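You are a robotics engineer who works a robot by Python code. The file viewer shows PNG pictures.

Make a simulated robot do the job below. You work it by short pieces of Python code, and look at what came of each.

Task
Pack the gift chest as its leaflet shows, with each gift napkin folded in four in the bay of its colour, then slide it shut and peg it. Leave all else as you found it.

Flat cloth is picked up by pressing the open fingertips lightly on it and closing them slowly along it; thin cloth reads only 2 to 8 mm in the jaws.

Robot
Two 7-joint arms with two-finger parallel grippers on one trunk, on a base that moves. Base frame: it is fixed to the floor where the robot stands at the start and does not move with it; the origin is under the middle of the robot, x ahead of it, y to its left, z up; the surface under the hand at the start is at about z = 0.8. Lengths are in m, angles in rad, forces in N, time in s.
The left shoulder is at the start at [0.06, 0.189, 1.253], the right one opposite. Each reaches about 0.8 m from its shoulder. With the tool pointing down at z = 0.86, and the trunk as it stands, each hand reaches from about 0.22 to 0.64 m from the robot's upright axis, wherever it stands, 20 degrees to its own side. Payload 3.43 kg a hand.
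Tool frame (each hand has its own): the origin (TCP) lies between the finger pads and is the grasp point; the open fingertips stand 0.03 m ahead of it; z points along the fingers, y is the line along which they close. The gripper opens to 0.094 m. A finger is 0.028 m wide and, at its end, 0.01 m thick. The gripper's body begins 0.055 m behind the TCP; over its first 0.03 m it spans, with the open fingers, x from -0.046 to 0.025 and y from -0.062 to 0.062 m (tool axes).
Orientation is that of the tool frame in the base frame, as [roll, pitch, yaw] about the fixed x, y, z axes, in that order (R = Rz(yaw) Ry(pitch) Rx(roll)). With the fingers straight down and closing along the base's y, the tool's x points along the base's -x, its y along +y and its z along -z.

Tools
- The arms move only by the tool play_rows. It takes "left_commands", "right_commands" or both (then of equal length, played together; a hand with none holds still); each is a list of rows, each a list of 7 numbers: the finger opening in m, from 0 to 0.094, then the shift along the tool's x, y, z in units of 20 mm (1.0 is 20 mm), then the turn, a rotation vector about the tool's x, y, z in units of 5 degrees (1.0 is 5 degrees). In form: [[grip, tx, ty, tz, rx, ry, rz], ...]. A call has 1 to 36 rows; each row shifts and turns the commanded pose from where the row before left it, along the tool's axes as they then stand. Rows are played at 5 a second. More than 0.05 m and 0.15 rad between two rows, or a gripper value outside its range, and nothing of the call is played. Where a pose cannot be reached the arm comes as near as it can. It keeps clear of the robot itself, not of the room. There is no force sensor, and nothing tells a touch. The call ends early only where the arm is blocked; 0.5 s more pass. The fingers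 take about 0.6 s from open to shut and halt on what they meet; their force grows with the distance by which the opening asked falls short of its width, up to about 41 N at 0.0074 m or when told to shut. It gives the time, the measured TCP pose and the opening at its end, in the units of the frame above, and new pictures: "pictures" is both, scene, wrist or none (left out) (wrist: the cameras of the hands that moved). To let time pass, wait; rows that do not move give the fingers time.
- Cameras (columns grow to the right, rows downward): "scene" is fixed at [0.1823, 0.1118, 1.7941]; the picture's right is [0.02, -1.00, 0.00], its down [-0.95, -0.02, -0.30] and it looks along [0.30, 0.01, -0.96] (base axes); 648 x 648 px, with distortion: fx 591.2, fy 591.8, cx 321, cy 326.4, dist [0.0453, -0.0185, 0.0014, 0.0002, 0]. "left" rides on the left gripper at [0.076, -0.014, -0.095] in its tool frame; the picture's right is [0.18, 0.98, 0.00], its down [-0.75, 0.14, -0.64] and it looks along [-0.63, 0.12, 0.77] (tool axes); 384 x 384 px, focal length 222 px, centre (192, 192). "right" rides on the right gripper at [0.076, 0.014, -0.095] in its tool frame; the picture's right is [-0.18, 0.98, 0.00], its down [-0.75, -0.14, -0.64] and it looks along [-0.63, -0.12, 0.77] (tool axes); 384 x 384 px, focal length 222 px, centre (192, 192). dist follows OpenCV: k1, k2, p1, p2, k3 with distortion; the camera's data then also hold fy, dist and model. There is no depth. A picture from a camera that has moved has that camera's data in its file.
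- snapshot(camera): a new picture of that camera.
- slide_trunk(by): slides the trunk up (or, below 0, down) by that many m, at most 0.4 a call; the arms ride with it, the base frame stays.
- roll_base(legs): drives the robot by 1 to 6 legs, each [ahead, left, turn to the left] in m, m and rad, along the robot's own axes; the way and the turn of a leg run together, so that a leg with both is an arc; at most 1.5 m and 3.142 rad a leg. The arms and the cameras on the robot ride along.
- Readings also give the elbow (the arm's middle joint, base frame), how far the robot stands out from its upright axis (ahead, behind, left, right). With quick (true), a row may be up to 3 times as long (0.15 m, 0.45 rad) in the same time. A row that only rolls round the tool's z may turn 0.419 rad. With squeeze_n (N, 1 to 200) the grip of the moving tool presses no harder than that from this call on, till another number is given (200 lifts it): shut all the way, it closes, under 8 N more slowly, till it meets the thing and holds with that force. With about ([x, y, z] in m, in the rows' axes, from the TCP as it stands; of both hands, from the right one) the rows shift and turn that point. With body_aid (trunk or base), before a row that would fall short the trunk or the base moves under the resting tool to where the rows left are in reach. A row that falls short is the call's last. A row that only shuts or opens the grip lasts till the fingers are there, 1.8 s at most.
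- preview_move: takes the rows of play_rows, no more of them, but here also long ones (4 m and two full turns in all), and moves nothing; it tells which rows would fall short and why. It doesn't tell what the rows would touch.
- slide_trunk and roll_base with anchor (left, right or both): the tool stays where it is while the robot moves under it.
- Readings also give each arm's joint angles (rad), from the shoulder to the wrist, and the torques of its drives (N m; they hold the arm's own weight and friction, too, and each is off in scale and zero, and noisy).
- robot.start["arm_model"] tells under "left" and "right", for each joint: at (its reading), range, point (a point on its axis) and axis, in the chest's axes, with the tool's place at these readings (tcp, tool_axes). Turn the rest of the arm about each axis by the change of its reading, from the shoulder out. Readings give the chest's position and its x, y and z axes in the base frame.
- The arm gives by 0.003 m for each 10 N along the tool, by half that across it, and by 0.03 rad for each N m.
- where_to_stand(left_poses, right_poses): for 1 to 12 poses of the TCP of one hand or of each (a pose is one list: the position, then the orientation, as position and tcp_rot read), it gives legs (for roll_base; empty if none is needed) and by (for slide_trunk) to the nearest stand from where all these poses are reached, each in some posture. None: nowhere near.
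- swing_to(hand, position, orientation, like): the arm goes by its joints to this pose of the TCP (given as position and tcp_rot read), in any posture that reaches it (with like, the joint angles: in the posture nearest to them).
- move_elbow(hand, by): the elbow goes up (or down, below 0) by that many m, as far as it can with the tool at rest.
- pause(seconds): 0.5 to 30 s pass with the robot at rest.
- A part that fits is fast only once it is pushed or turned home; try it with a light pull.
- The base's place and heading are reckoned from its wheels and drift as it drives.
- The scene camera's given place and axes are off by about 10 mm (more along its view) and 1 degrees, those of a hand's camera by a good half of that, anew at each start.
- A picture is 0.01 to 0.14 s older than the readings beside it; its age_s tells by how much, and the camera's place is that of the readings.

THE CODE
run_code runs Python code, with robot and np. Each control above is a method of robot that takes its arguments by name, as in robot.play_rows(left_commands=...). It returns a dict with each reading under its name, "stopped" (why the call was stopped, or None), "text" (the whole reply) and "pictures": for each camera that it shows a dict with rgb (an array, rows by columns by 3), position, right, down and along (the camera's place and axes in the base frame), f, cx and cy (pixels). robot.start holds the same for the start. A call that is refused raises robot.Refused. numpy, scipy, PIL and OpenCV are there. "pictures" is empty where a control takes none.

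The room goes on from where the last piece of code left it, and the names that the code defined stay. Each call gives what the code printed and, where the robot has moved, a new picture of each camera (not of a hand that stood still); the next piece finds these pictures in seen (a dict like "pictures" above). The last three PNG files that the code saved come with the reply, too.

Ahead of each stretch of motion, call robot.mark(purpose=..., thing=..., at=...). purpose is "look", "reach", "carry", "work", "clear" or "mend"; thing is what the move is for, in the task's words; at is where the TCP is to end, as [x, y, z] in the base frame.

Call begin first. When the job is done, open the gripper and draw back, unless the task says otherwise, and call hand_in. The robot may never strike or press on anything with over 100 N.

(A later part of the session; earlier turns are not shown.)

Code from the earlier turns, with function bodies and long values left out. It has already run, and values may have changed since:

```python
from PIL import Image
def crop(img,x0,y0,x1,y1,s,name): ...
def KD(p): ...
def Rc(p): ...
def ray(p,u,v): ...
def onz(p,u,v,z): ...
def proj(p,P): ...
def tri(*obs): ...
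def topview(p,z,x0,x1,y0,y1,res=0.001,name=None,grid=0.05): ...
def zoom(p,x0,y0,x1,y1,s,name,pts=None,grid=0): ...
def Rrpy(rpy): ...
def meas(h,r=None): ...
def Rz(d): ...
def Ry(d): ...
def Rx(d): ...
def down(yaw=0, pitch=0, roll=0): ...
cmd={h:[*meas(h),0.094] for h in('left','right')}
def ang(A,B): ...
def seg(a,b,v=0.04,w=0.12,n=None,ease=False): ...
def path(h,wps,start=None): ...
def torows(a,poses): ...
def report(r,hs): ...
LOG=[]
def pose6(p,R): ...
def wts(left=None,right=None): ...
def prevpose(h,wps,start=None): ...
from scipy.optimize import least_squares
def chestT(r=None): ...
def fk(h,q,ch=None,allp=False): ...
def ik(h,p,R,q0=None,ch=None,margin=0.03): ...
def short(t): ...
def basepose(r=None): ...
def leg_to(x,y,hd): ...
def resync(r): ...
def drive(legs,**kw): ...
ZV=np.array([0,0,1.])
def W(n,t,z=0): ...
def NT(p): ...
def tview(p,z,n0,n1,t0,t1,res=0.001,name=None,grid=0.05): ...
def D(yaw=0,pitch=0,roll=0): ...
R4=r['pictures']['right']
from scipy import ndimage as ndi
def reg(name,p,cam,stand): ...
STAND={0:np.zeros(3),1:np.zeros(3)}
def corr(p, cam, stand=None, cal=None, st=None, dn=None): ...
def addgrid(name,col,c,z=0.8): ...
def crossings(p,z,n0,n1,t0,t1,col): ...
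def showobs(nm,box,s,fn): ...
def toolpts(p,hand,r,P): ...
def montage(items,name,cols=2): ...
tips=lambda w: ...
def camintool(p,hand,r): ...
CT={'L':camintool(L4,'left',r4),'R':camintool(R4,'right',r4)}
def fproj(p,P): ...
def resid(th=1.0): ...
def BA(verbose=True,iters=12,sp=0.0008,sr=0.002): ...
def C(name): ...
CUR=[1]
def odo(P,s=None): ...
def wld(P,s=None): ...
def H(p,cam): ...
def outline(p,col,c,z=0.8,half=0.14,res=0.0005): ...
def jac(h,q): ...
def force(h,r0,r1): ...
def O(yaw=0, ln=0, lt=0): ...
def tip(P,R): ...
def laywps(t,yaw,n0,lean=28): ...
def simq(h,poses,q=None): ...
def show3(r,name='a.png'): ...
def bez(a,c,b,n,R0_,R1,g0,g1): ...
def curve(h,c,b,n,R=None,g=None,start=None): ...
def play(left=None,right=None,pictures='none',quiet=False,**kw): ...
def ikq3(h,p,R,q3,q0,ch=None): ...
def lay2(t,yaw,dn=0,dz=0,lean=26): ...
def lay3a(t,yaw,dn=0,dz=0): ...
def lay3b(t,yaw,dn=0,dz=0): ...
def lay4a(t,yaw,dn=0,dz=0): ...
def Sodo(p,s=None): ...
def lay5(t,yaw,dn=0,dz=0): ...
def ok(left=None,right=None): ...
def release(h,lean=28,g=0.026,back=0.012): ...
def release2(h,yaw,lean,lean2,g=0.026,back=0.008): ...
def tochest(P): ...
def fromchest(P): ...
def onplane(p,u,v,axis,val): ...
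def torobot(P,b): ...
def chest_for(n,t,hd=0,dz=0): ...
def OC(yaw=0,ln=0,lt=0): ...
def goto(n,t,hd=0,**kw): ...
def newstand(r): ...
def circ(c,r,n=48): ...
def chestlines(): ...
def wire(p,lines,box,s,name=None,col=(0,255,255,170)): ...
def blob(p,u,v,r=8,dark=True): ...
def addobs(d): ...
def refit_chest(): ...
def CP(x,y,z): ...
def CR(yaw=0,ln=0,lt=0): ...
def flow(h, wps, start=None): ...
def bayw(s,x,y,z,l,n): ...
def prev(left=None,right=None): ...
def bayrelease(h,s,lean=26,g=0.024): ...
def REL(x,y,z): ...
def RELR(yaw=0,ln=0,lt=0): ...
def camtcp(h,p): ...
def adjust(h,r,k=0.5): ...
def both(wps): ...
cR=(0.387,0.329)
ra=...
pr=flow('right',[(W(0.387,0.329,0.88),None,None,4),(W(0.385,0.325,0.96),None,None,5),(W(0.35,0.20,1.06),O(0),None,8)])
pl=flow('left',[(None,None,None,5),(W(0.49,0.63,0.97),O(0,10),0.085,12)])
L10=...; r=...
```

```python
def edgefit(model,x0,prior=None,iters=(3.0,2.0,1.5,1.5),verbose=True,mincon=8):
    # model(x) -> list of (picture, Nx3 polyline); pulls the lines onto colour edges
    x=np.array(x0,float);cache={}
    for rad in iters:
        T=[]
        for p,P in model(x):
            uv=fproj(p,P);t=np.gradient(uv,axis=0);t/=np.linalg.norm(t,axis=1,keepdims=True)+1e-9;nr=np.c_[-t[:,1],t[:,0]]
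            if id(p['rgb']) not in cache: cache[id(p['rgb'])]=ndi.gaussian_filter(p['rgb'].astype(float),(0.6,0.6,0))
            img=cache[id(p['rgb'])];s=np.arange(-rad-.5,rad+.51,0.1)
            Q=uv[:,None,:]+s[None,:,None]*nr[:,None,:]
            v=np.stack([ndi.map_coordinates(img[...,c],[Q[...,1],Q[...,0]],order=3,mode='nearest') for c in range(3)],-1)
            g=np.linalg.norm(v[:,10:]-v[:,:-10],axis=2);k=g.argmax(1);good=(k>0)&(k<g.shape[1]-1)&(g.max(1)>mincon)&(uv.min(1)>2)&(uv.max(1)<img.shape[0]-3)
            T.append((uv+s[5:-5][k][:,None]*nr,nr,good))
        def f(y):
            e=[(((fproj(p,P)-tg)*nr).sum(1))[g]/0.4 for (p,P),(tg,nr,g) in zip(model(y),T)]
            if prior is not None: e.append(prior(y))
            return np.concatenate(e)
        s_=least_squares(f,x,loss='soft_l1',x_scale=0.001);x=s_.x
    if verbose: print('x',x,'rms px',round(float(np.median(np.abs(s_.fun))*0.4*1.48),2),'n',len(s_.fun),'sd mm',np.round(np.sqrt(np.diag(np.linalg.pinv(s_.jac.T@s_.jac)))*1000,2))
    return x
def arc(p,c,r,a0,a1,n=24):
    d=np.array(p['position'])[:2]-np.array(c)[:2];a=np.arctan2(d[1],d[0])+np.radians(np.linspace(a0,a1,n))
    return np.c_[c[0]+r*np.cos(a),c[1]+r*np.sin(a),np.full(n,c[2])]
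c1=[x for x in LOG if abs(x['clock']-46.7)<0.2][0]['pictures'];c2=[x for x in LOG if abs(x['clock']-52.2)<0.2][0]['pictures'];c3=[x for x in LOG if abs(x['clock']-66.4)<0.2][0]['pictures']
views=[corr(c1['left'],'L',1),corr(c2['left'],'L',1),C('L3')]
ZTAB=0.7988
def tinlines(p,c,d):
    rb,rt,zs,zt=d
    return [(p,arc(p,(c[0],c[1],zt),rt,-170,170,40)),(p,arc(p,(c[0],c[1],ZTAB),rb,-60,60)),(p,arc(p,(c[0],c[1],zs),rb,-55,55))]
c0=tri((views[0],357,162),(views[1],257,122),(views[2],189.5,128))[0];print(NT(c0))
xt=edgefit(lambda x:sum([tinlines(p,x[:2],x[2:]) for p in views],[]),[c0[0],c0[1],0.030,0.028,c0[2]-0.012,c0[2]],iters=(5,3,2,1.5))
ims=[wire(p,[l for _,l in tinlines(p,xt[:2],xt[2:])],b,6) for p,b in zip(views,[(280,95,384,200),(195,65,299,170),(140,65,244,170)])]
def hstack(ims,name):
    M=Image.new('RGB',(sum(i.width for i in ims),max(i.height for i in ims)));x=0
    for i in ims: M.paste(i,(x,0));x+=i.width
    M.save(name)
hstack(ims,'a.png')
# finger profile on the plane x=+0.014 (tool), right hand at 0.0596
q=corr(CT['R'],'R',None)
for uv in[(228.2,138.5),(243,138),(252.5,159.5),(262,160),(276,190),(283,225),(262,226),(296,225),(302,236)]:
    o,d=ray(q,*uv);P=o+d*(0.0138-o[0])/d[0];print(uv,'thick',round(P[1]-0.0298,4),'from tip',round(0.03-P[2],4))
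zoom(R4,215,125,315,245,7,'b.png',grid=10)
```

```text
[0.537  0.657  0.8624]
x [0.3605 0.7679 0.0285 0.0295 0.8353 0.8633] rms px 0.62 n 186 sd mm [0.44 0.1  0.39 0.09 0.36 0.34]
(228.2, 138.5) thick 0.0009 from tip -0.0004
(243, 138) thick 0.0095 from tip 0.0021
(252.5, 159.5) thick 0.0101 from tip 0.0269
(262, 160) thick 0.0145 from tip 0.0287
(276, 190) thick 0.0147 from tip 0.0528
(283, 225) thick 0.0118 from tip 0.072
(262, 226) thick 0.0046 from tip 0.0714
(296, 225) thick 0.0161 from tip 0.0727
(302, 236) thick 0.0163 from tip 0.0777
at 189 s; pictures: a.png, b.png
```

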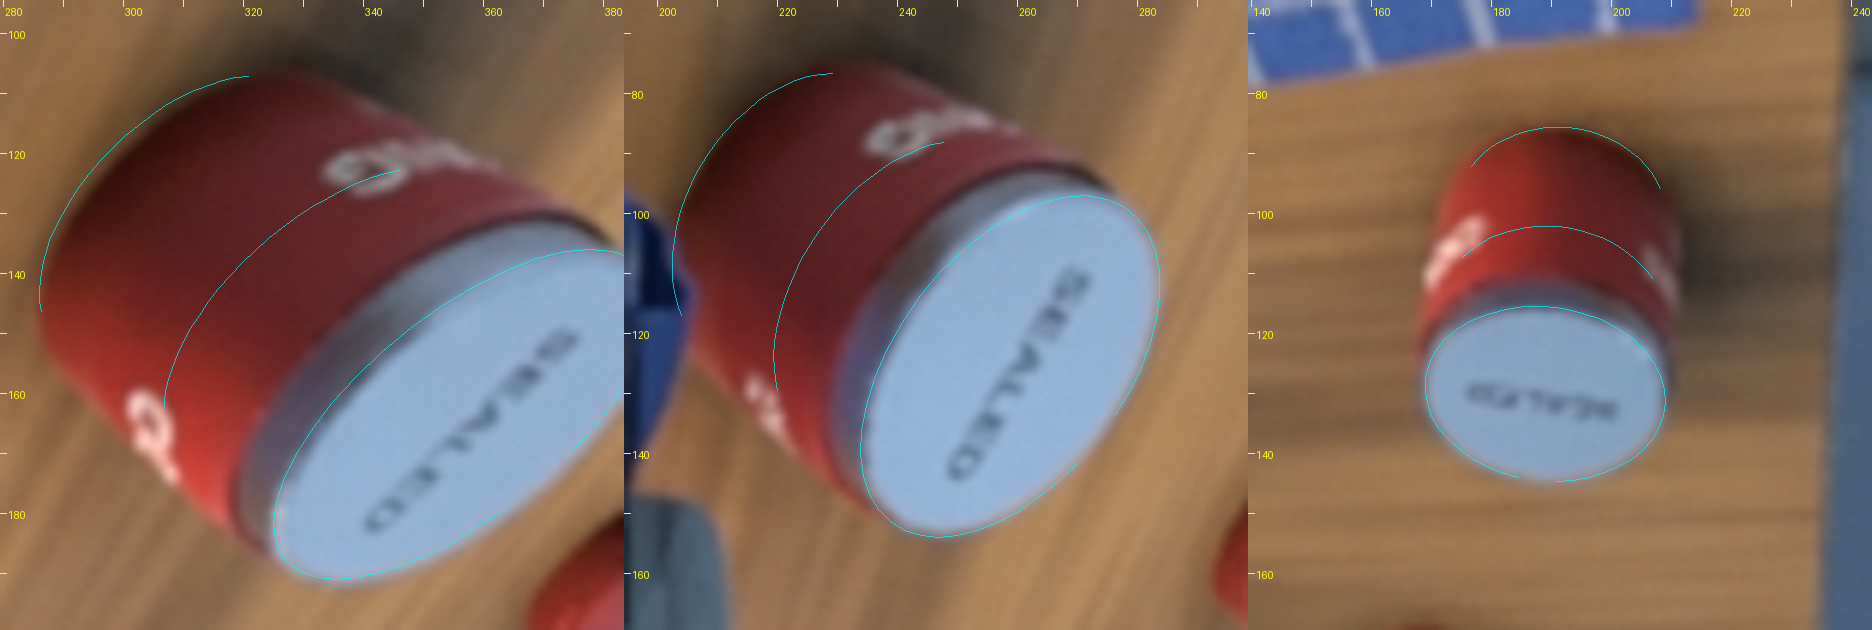

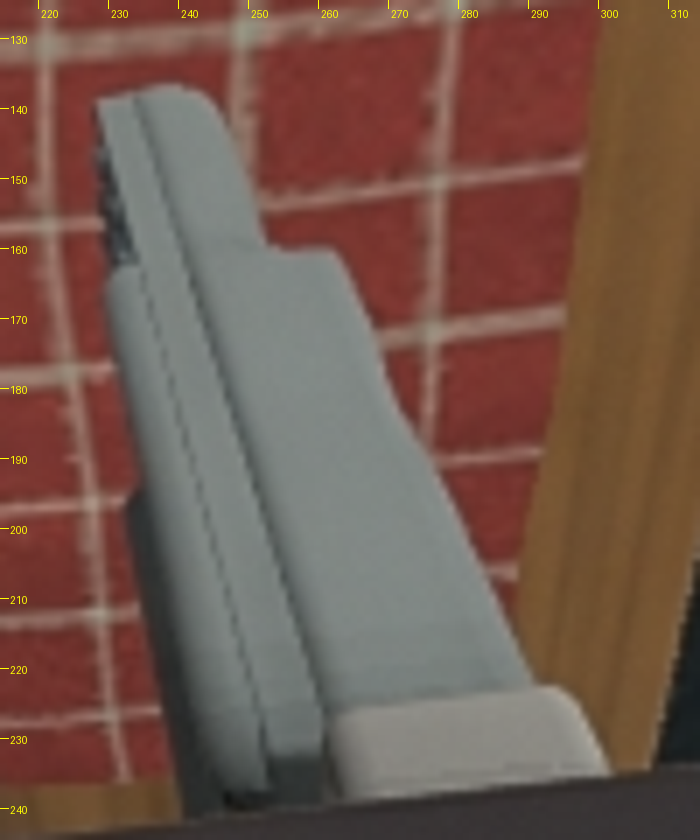

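```python
def sidelines(p,c,r,z0,z1,n=10):
    d=np.array(p['position'])[:2]-np.array(c)[:2];a=np.arctan2(d[1],d[0]);b=np.arccos(r/np.linalg.norm(d))
    return [np.c_[np.full(n,c[0]+r*np.cos(a+s*b)),np.full(n,c[1]+r*np.sin(a+s*b)),np.linspace(z0,z1,n)] for s in(1,-1)]
def tinlines(p,c,d,sides=True):
    rb,rt,zs,zt=d
    L=[(p,arc(p,(c[0],c[1],zt),rt,-170,170,40)),(p,arc(p,(c[0],c[1],zs),rt,-55,55))]
    if sides: L+=[(p,l) for l in sidelines(p,c,rb,ZTAB+0.012,zs-0.004)]
    return L
xt=edgefit(lambda x:sum([tinlines(p,x[:2],x[2:]) for p in views],[]),[xt[0],xt[1],0.031,0.0295,0.854,0.8633],iters=(2.5,2,1.5))
TIN=xt[2:].copy()
p=H(L10,'L');c0=onz(p,189.5,153,TIN[3])
x=edgefit(lambda x:tinlines(p,x,TIN),c0[:2]);cT=np.r_[x,0];print(NT(cT))
x4=edgefit(lambda x:tinlines(p,x[:2],np.r_[TIN[:2],TIN[2:]+x[2]]),np.r_[x,0])
ims=[wire(q,[l for _,l in tinlines(q,xt[:2],xt[2:])],b,6) for q,b in zip(views[:2],[(280,95,384,200),(195,65,299,170)])]+[wire(p,[l for _,l in tinlines(p,x,TIN)],(140,85,244,190),6)]
hstack(ims,'a.png')
for ln in(8,12,16):
    R=O(0,ln);q,e=ik('left',tip(cT+ZV*0.841,R),R);print(ln,np.round(q,2),e)
```

```text
x [0.358  0.7684 0.0309 0.0293 0.8568 0.8653] rms px 0.64 n 221 sd mm [0.39 0.09 0.13 0.12 0.28 0.31]
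x [0.3764 0.7567] rms px 0.39 n 66 sd mm [0.12 0.12]
[0.5539 0.6384 0.    ]
x [0.3753 0.7561 0.0015] rms px 0.5 n 71 sd mm [0.42 0.22 0.58]
8 [ 0.25  1.34  0.21  0.86  0.05  0.59 -0.26] 1.2409434418232358e-07
12 [ 0.26  1.27  0.3   0.91  0.1   0.45 -0.31] 9.202911115374477e-08
16 [ 0.26  1.23  0.31  1.02  0.2   0.32 -0.42] 5.4334344988114026e-08
at 189 s; pictures: a.png
```

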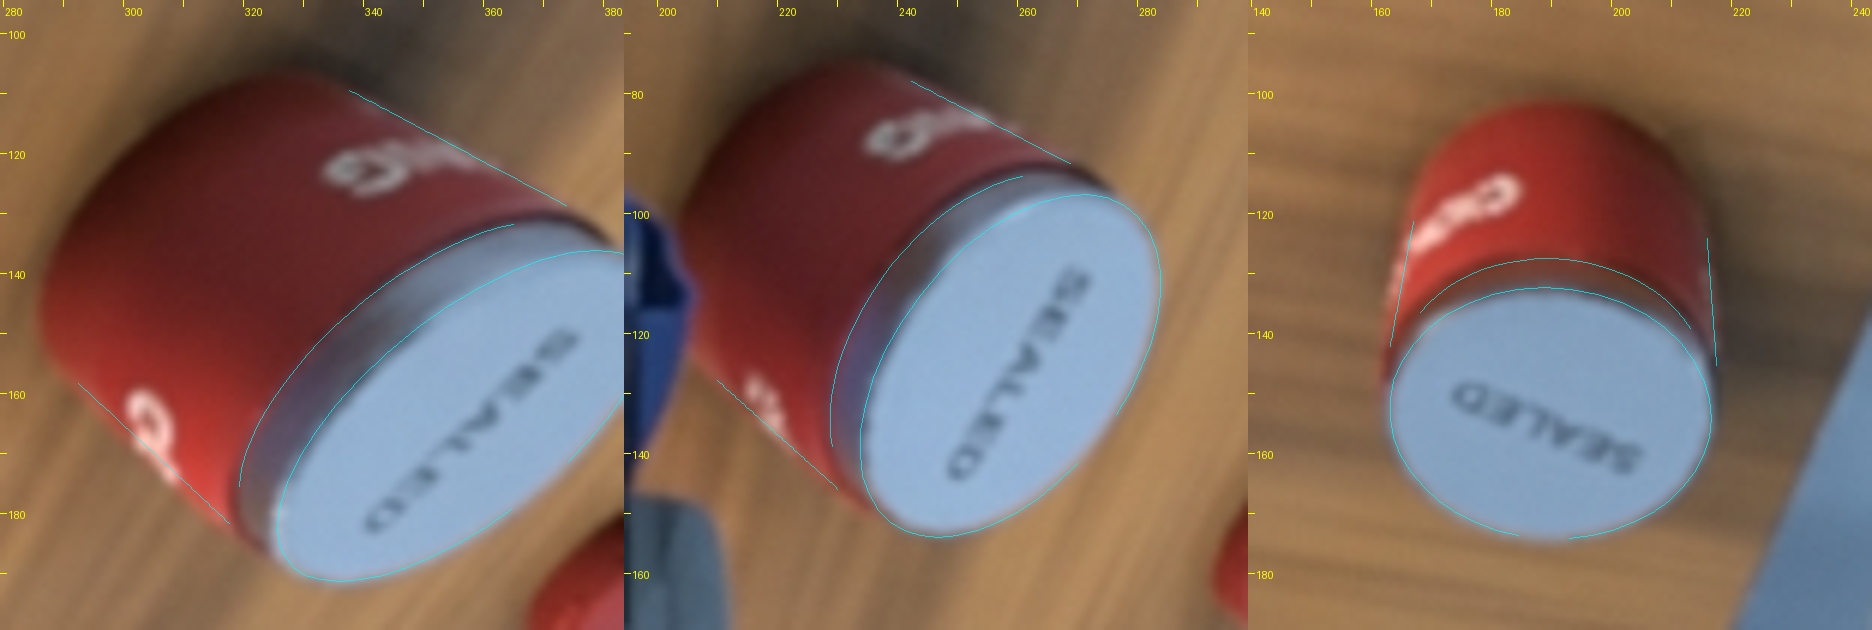

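```python
import inspect
pl=robot.snapshot(camera='left')['pictures']['left'];pr=robot.snapshot(camera='right')['pictures']['right'];ps=robot.snapshot(camera='scene')['pictures']['scene']
Image.fromarray(ps['rgb']).resize((972,972),Image.BICUBIC).save('s.png')
HL=H(pl,'L')
im=wire(HL,[l for _,l in tinlines(HL,cT,TIN)],(0,0,384,384),2.5,'l.png')
Image.fromarray(pr['rgb']).resize((960,960),Image.BICUBIC).save('r.png')
print(cT,TIN,STAND,CUR)
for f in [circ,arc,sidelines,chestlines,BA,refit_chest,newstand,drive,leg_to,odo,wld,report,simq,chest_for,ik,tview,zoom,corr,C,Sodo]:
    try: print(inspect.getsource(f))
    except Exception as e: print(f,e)
```

```text
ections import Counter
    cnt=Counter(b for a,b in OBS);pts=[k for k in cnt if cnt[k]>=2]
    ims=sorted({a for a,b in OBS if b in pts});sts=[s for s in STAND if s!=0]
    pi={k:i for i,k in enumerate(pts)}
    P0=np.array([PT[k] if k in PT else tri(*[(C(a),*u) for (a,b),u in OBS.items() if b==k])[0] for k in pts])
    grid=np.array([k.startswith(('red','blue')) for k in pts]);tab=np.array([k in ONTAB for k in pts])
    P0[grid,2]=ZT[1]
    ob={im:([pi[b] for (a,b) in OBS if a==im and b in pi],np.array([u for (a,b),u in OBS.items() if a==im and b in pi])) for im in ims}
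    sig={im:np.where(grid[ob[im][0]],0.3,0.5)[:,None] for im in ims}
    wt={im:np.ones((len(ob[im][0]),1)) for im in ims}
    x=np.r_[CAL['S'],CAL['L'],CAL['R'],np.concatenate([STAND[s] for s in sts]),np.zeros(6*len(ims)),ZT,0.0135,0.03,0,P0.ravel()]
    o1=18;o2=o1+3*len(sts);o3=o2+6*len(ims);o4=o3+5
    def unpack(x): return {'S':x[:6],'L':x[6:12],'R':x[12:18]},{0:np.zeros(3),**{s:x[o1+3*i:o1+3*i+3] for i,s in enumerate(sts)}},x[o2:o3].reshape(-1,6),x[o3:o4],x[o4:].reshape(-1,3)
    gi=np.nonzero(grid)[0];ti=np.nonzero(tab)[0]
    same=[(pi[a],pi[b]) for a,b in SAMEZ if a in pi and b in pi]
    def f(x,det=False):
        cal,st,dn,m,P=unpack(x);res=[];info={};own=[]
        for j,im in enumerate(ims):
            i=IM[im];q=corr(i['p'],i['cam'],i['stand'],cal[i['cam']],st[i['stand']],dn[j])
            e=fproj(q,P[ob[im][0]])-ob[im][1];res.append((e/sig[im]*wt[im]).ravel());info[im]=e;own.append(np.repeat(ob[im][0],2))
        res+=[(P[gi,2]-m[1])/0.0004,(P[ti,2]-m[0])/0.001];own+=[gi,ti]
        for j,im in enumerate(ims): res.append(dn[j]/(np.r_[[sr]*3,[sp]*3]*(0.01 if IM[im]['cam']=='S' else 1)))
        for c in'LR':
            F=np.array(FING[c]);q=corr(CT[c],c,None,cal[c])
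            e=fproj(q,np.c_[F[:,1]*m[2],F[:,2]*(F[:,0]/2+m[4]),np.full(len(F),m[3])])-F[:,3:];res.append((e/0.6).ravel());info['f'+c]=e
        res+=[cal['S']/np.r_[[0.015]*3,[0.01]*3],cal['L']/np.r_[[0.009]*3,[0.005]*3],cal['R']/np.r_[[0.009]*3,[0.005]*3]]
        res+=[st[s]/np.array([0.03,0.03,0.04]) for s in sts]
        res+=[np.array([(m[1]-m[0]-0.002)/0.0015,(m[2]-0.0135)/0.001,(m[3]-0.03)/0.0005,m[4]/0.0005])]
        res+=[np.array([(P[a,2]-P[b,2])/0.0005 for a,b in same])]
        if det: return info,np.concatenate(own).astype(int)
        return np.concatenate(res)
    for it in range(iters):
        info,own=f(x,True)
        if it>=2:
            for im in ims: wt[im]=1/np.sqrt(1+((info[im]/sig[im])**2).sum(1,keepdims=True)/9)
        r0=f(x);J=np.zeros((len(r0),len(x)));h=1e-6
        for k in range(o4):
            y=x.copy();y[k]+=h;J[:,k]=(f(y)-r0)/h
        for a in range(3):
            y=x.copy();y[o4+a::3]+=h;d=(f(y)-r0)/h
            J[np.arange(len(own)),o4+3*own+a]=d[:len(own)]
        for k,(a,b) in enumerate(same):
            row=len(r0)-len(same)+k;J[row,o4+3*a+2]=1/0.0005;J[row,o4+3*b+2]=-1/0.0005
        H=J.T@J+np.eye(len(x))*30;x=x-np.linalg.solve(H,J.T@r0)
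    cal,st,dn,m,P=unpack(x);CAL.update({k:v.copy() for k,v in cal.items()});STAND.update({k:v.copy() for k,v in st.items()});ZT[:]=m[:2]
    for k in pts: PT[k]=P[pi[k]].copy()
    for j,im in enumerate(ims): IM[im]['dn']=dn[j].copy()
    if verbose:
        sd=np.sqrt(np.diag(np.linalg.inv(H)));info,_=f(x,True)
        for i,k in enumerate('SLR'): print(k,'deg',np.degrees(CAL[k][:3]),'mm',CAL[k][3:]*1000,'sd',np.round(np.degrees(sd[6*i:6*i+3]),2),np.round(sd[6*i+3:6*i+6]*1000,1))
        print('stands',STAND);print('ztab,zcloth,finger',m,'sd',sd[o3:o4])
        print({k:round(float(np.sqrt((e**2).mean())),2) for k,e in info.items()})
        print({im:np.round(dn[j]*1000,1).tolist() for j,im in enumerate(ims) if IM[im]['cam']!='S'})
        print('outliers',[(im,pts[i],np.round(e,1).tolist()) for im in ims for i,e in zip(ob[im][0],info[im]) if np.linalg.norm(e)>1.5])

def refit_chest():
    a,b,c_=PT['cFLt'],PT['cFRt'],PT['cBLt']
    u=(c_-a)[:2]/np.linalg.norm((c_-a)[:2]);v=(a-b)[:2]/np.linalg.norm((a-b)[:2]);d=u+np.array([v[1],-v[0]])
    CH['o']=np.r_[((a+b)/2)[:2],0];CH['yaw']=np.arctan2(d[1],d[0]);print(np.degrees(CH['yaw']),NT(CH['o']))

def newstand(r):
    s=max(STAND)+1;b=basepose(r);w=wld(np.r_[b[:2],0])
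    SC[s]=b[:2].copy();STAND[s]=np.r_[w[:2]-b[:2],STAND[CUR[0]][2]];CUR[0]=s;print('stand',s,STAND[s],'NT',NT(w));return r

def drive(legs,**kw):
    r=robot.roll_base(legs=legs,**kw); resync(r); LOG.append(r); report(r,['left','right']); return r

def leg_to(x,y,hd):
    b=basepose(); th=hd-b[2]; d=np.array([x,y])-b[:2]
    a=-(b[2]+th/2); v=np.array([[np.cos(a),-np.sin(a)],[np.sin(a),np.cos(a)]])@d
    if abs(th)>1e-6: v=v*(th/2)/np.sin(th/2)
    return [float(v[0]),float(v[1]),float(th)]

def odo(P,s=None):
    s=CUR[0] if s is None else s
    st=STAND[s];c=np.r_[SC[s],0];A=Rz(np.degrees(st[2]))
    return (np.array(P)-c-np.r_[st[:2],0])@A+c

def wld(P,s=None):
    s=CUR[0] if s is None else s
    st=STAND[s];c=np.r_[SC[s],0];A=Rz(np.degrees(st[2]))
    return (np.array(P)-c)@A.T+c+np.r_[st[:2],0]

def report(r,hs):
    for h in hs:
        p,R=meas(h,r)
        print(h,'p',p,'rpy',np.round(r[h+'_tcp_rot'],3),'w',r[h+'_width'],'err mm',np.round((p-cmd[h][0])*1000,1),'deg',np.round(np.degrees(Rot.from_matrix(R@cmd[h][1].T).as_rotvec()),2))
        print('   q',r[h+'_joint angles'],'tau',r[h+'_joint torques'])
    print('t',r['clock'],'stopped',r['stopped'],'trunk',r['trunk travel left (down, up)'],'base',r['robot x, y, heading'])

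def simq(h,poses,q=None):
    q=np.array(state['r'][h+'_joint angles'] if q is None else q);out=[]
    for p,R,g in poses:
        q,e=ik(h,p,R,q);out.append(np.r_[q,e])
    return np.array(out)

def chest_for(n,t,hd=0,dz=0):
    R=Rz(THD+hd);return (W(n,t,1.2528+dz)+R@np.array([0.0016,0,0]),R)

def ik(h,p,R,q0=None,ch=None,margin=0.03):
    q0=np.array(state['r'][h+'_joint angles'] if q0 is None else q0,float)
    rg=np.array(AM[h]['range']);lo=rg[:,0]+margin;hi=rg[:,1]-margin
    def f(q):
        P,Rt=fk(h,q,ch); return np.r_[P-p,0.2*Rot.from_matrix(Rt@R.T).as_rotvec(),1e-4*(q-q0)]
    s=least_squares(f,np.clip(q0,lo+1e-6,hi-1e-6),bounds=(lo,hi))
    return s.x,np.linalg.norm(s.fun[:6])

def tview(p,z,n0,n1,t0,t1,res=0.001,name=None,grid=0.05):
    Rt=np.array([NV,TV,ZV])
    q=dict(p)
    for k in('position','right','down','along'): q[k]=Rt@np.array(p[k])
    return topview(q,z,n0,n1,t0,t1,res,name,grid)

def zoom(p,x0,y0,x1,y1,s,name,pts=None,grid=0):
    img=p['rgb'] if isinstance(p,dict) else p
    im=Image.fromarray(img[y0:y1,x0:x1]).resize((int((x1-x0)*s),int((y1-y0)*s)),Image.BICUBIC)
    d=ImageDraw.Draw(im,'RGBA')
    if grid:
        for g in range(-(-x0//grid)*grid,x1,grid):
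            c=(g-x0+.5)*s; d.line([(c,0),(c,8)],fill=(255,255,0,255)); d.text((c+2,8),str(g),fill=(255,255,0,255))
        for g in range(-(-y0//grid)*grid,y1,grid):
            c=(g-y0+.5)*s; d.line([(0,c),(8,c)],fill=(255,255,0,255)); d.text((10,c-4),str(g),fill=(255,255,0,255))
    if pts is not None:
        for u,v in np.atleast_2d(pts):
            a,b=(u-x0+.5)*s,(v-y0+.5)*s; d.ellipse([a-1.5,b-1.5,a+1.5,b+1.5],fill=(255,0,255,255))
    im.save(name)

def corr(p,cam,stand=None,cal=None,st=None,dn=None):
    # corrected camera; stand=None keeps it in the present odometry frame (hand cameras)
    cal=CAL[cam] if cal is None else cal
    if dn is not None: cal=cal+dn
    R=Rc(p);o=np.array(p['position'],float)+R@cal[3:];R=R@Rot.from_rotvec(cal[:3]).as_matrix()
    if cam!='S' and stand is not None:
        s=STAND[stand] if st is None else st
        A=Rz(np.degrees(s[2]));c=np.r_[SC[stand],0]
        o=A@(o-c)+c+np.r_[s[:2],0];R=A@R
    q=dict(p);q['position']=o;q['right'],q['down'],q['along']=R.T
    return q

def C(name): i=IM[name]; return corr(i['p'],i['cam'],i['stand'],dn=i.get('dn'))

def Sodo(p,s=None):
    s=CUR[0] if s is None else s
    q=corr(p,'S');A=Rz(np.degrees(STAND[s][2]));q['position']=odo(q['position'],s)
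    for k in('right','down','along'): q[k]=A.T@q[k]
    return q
at 190 s; pictures: s.png, l.png, r.png
```

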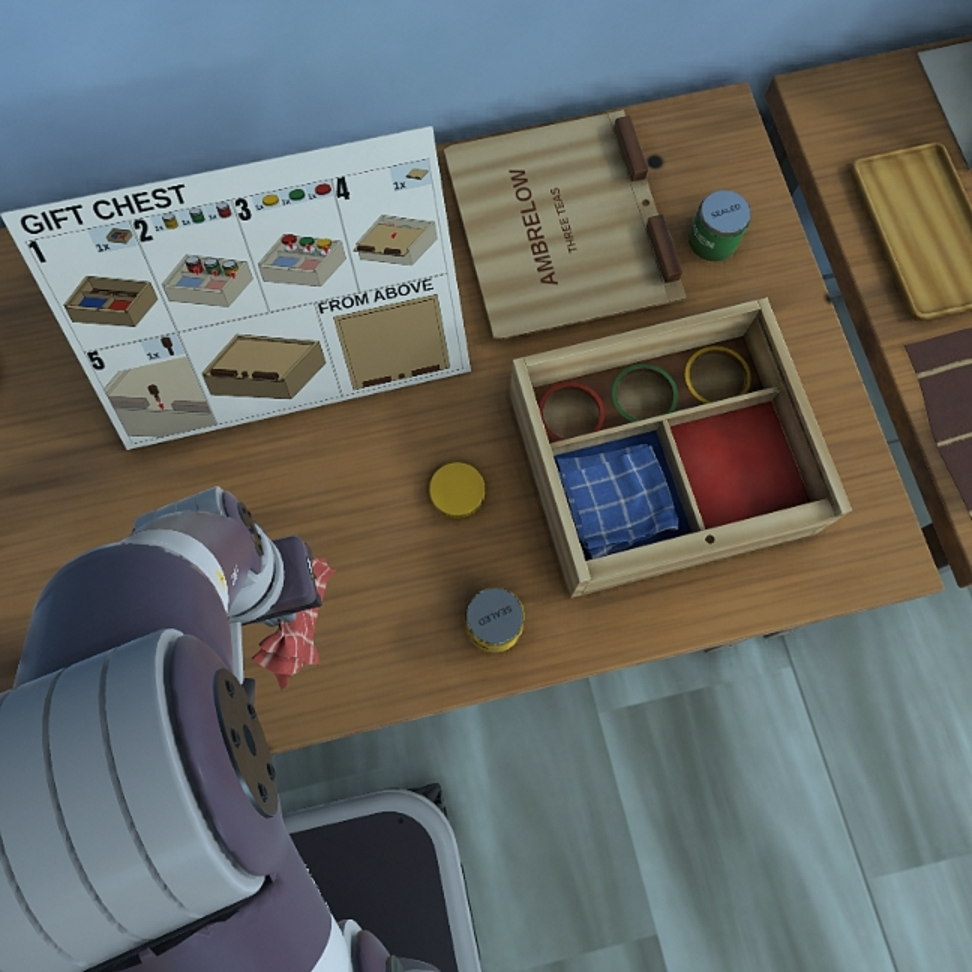

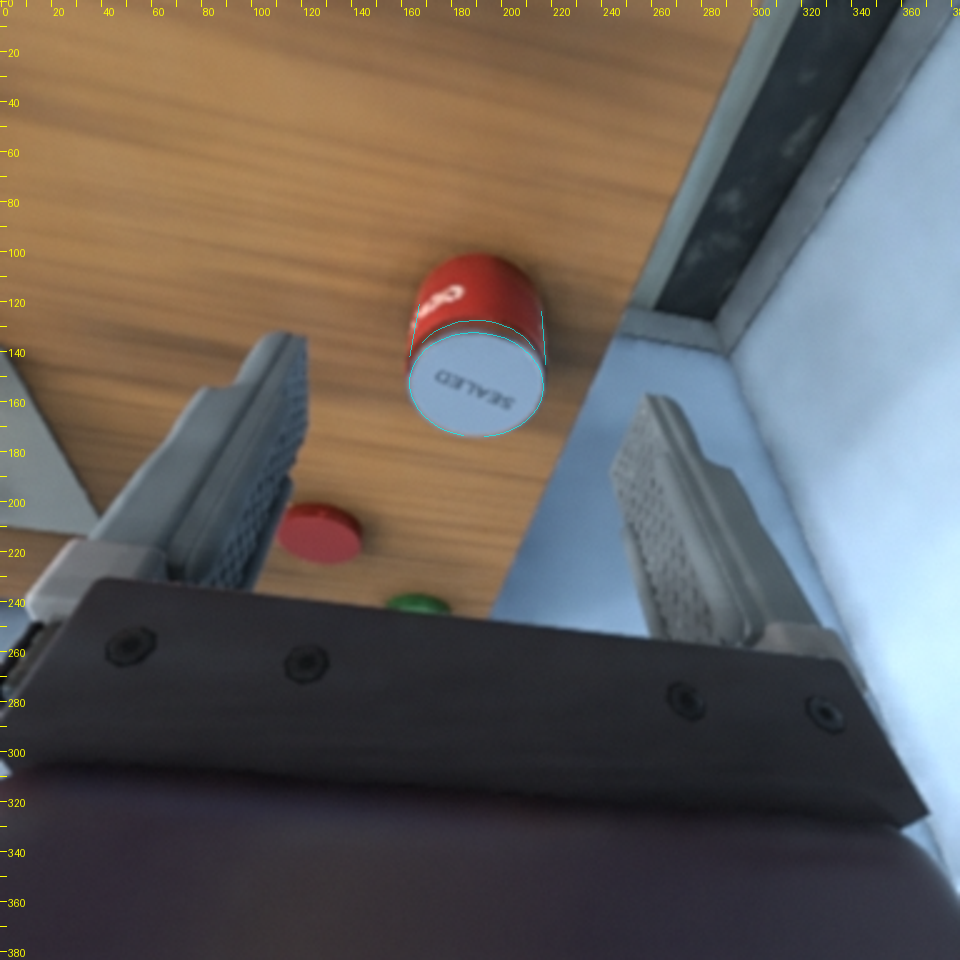

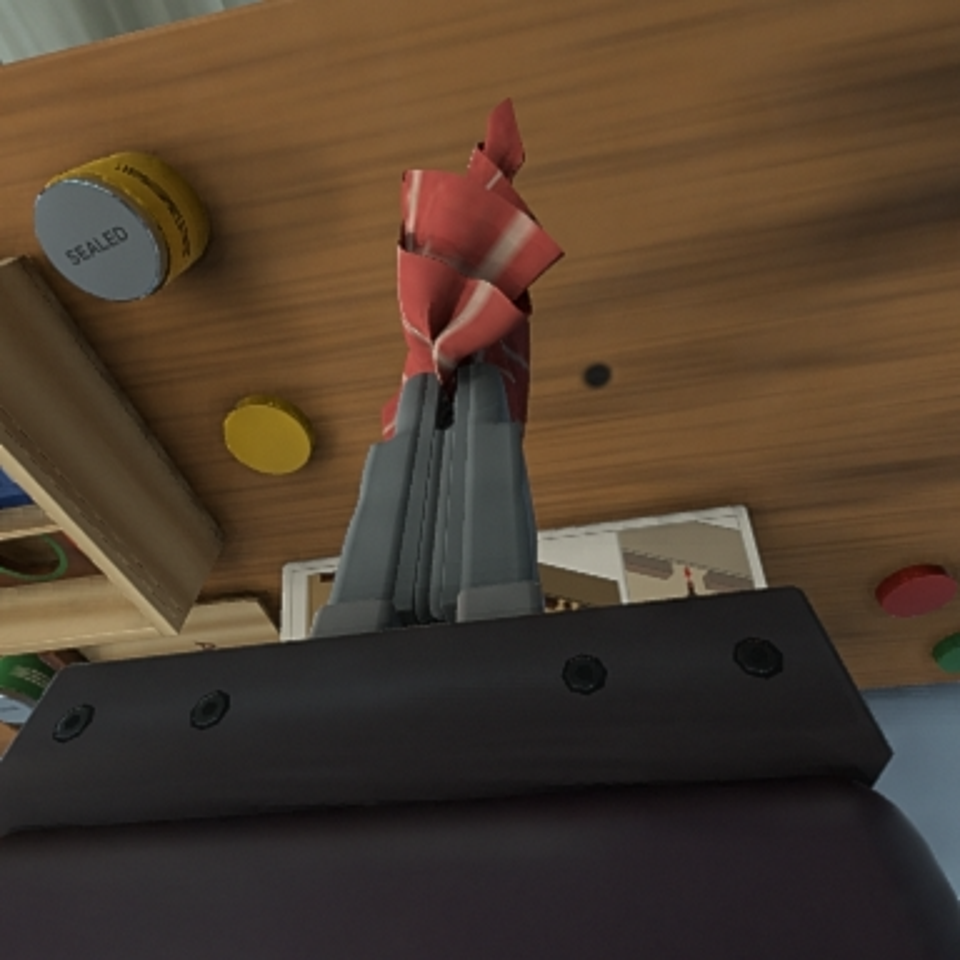

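```python
Rg=O(0,12);cT3=np.r_[cT[:2],0]
pg=tip(cT3+ZV*0.8425,Rg)
pl=flow('left',[(pg+ZV*0.045,Rg,0.082,4),(pg,Rg,0.080,4)])
if ok(pl):
    robot.mark(purpose='reach',thing='red tin',at=list(map(float,pg)))
    r=play(left=pl,pictures='wrist')
    HL=H(r['pictures']['left'],'L');wire(HL,[l for _,l in tinlines(HL,cT,TIN)],(0,0,384,384),2.5,'l.png')
```

```text
every row is in reach
left p [0.3733 0.7542 0.8693] rpy [ 3.14   0.208 -2.892] w 0.08 err mm [ 2.9 -1.  -2.5] deg [ 0.07  0.1  -0.18]
   q [0.257, 1.3, 0.199, 1.009, 0.112, 0.429, -0.328] tau [-0.49, -16.87, -9.92, -2.88, 0.13, -0.4, -0.05]
t 191.5 stopped None trunk [-0.823, 0.167] base [-0.1373, 0.3163, 0.227]
at 192 s; pictures: scene, left, l.png
```

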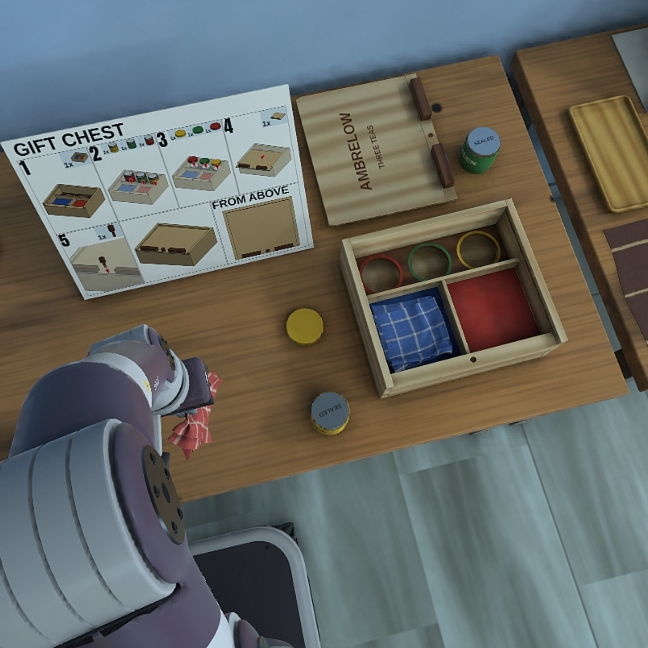

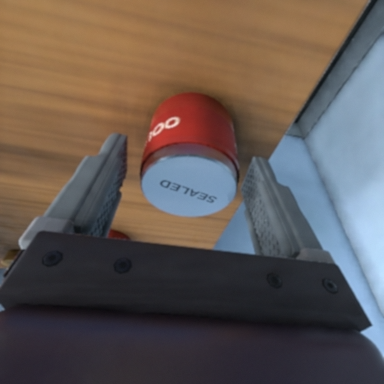

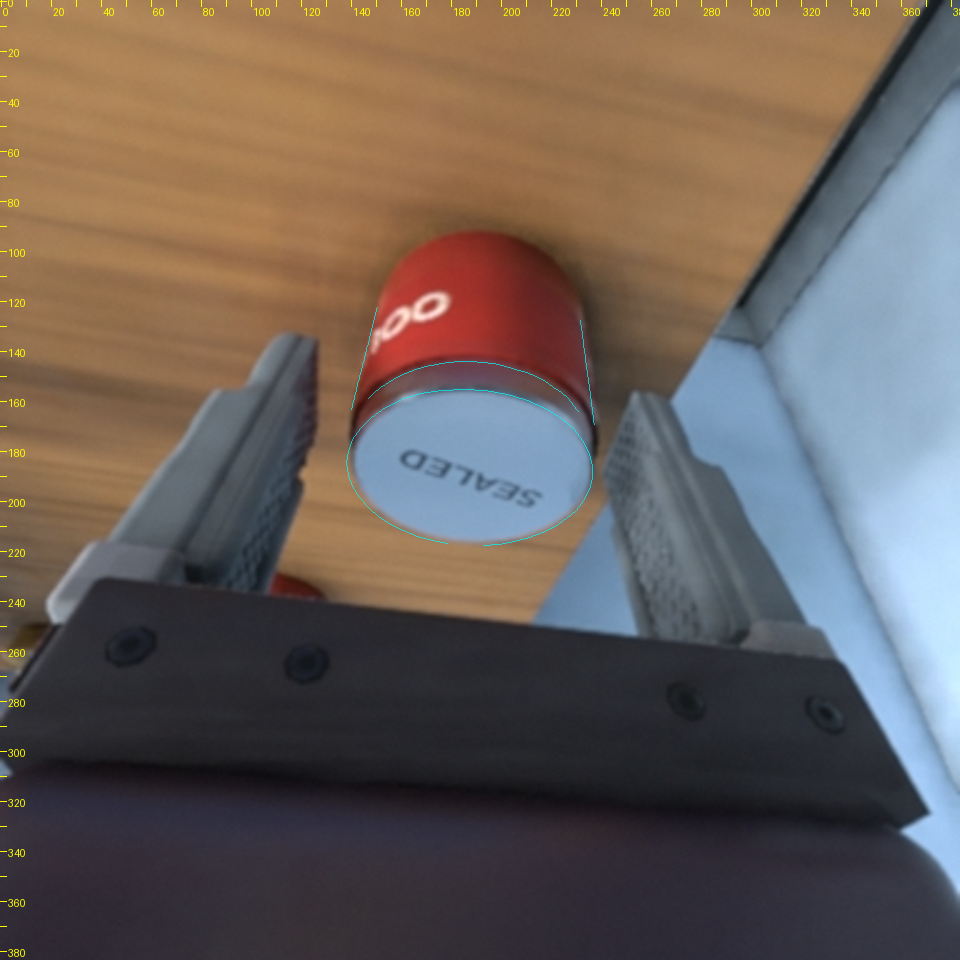

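```python
def toolcam(p,c):
    q=corr(CT[c],c,None);q['rgb']=p['rgb'];return q
def upcam(p,c,R):
    # hand camera in a frame with its origin at the TCP and the base's axes
    q=toolcam(p,c)
    for k in('position','right','down','along'): q[k]=R@np.array(q[k])
    return q
def tinrel(q,c,d=None):
    rb,rt,zs,zt=TIN if d is None else d
    L=[(q,arc(q,c,rt,-170,170,40)),(q,arc(q,c-ZV*(zt-zs),rt,-55,55))]
    return L+[(q,l) for l in sidelines(q,c,rb,c[2]-0.05,c[2]-0.013)]
q=upcam(r['pictures']['left'],'L',cmd['left'][1])
x0=np.r_[cT[:2],TIN[3]]-cmd['left'][0]
x=edgefit(lambda x:tinrel(q,x),x0,iters=(4,3,2,1.5))
print('expected',x0,'found',x,'in tool',cmd['left'][1].T@x, 'exp',cmd['left'][1].T@x0)
wire(q,[l for _,l in tinrel(q,x)],(110,70,270,230),6,'l.png')
```

```text
x [ 0.0059  0.0027 -0.0072] rms px 0.38 n 61 sd mm [0.17 0.09 0.18]
expected [ 0.006   0.0016 -0.0065] found [ 0.0059  0.0027 -0.0072] in tool [-0.0047  0.0012  0.0084] exp [-0.0047 -0.      0.0077]
at 192 s; pictures: l.png
```

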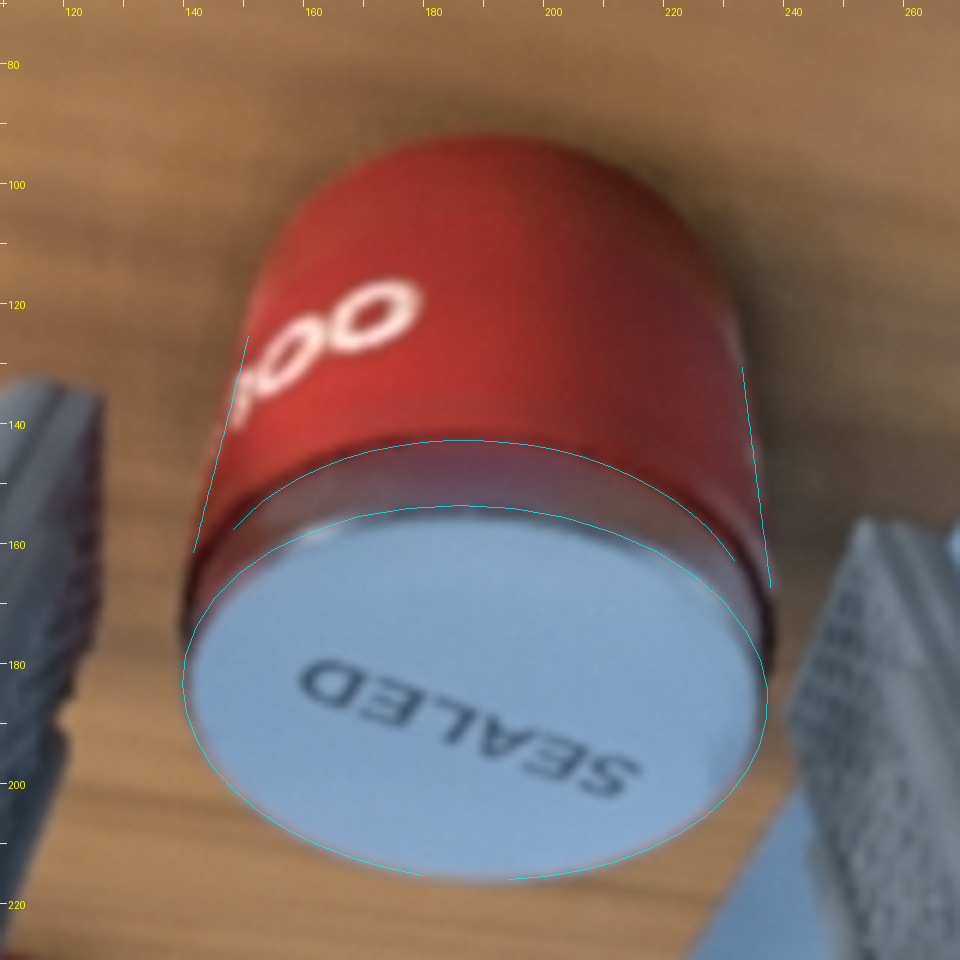

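```python
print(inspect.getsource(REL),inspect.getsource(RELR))
p0=cmd['left'][0]+cmd['left'][1][:,1]*0.001
pl=path('left',[dict(p=p0,g=0.064,n=2),dict(g=0.055,n=2),dict(n=1)])
robot.mark(purpose='reach',thing='red tin',at=list(map(float,p0)))
r=play(left=pl,squeeze_n=200)
pc=REL(0.43,0.27,1.03);print(NT(wld(pc)))
pl=flow('left',[(p0+ZV*0.05,None,None,3),(p0*0.6+pc*0.4+ZV*0.06,None,None,3),(pc,O(0,12),None,4)])
if 0.058<r['left_width']<0.064 and ok(pl):
    robot.mark(purpose='carry',thing='red tin',at=list(map(float,pc)))
    r=play(left=pl,pictures='wrist')
    q=upcam(r['pictures']['left'],'L',cmd['left'][1]);x=edgefit(lambda x:tinrel(q,x),x,iters=(4,3,2,1.5));print('in tool',cmd['left'][1].T@x)
    wire(q,[l for _,l in tinrel(q,x)],(110,70,270,230),6,'l.png')
```

```text
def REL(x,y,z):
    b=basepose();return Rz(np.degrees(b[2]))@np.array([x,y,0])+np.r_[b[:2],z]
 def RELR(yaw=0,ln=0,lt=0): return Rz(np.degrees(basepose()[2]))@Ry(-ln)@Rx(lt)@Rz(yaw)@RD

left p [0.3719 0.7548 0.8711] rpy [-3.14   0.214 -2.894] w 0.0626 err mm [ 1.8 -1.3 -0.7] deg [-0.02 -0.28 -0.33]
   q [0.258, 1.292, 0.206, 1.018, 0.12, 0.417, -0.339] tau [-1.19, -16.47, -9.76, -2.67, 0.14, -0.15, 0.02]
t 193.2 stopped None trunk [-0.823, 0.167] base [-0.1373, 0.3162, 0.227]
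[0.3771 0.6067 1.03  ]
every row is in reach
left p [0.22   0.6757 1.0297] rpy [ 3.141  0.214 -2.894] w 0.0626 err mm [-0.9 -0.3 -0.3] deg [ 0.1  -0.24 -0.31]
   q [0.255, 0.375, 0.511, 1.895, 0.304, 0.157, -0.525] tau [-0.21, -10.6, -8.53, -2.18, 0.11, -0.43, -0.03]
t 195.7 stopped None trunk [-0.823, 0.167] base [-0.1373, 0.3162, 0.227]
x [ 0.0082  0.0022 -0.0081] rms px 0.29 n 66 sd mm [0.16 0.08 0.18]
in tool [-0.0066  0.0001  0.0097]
at 196 s; pictures: scene, left, l.png
```

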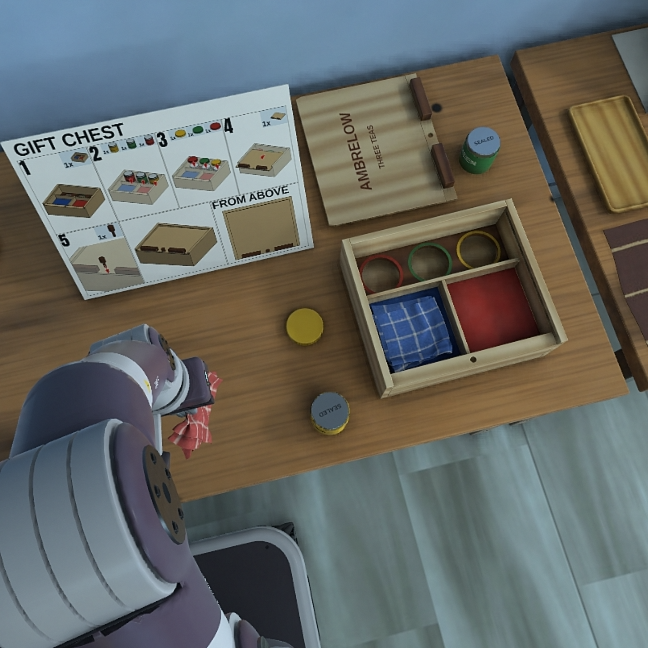

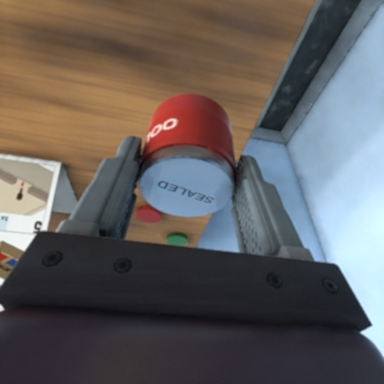

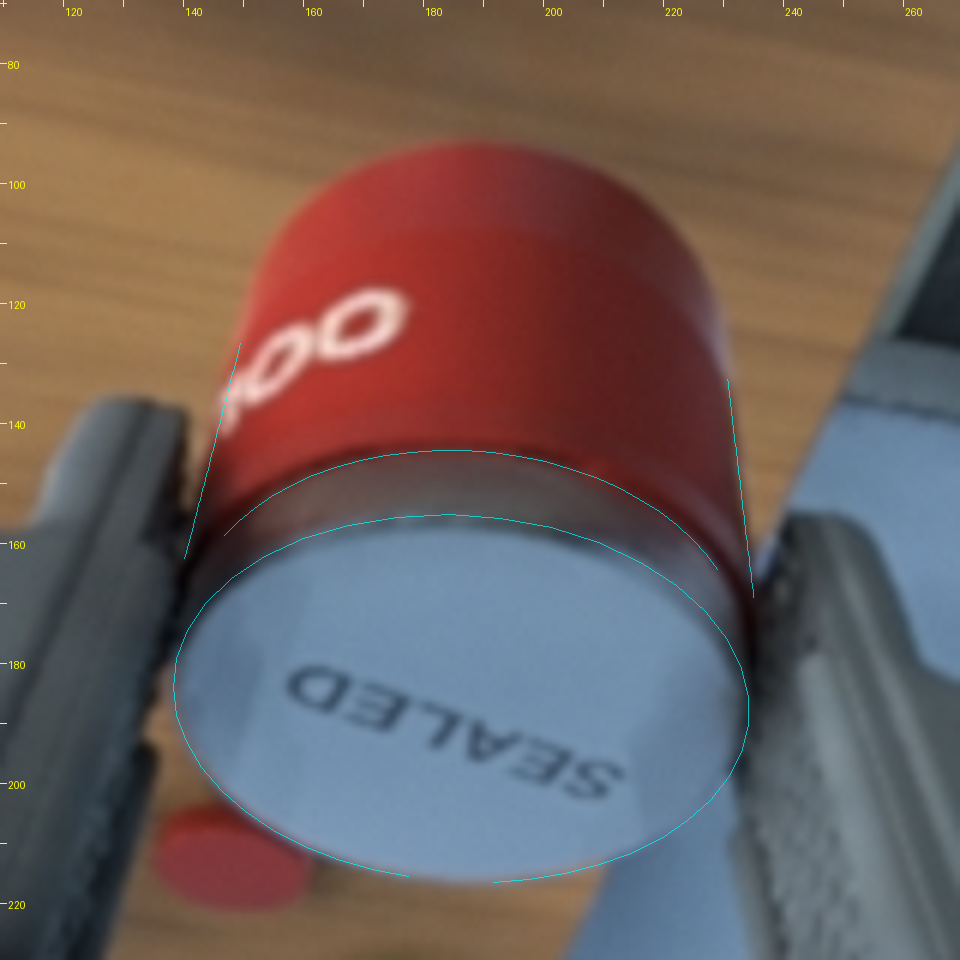

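```python
tinL=cmd['left'][1].T@x
tgt=odo(W(0.443,-0.295,1.06))
robot.mark(purpose='carry',thing='red napkin',at=list(map(float,tgt)))
r=goto(0.03,-0.18,2)
pl_=robot.snapshot(camera='left')['pictures']['left'];pr_=robot.snapshot(camera='right')['pictures']['right']
reg('L10',pl_,'L',CUR[0]);reg('R10',pr_,'R',CUR[0])
wire(C('L10'),chestlines(),(0,0,384,384),2.6,'l.png');wire(C('R10'),chestlines(),(0,0,384,384),2.6,'r.png')
```

```text
leg [0.07807637924915996, -0.5213732893394409, 0.043025616472348566]
left p [0.4081 0.2205 1.0285] rpy [-3.139  0.215 -2.852] w 0.0626 err mm [0. 0. 0.] deg [0. 0. 0.]
   q [0.257, 0.374, 0.513, 1.895, 0.307, 0.157, -0.529] tau [-0.89, -10.3, -8.75, -2.43, 0.08, -0.26, -0.06]
right p [ 0.4943 -0.1729  1.0602] rpy [-3.136  0.004 -2.848] w 0.0025 err mm [0. 0. 0.] deg [0. 0. 0.]
   q [-0.175, 0.539, 0.086, 2.079, -0.009, 0.435, 0.154] tau [-0.55, -8.77, -8.39, -4.8, -0.24, -0.03, -0.04]
t 199.0 stopped None trunk [-0.823, 0.167] base [0.0707, -0.1606, 0.266]
stand 4 [0.0073 0.0032 0.018 ] NT [ 0.0362 -0.1719  0.    ]
at 199 s; pictures: scene, right, left, l.png, r.png
```

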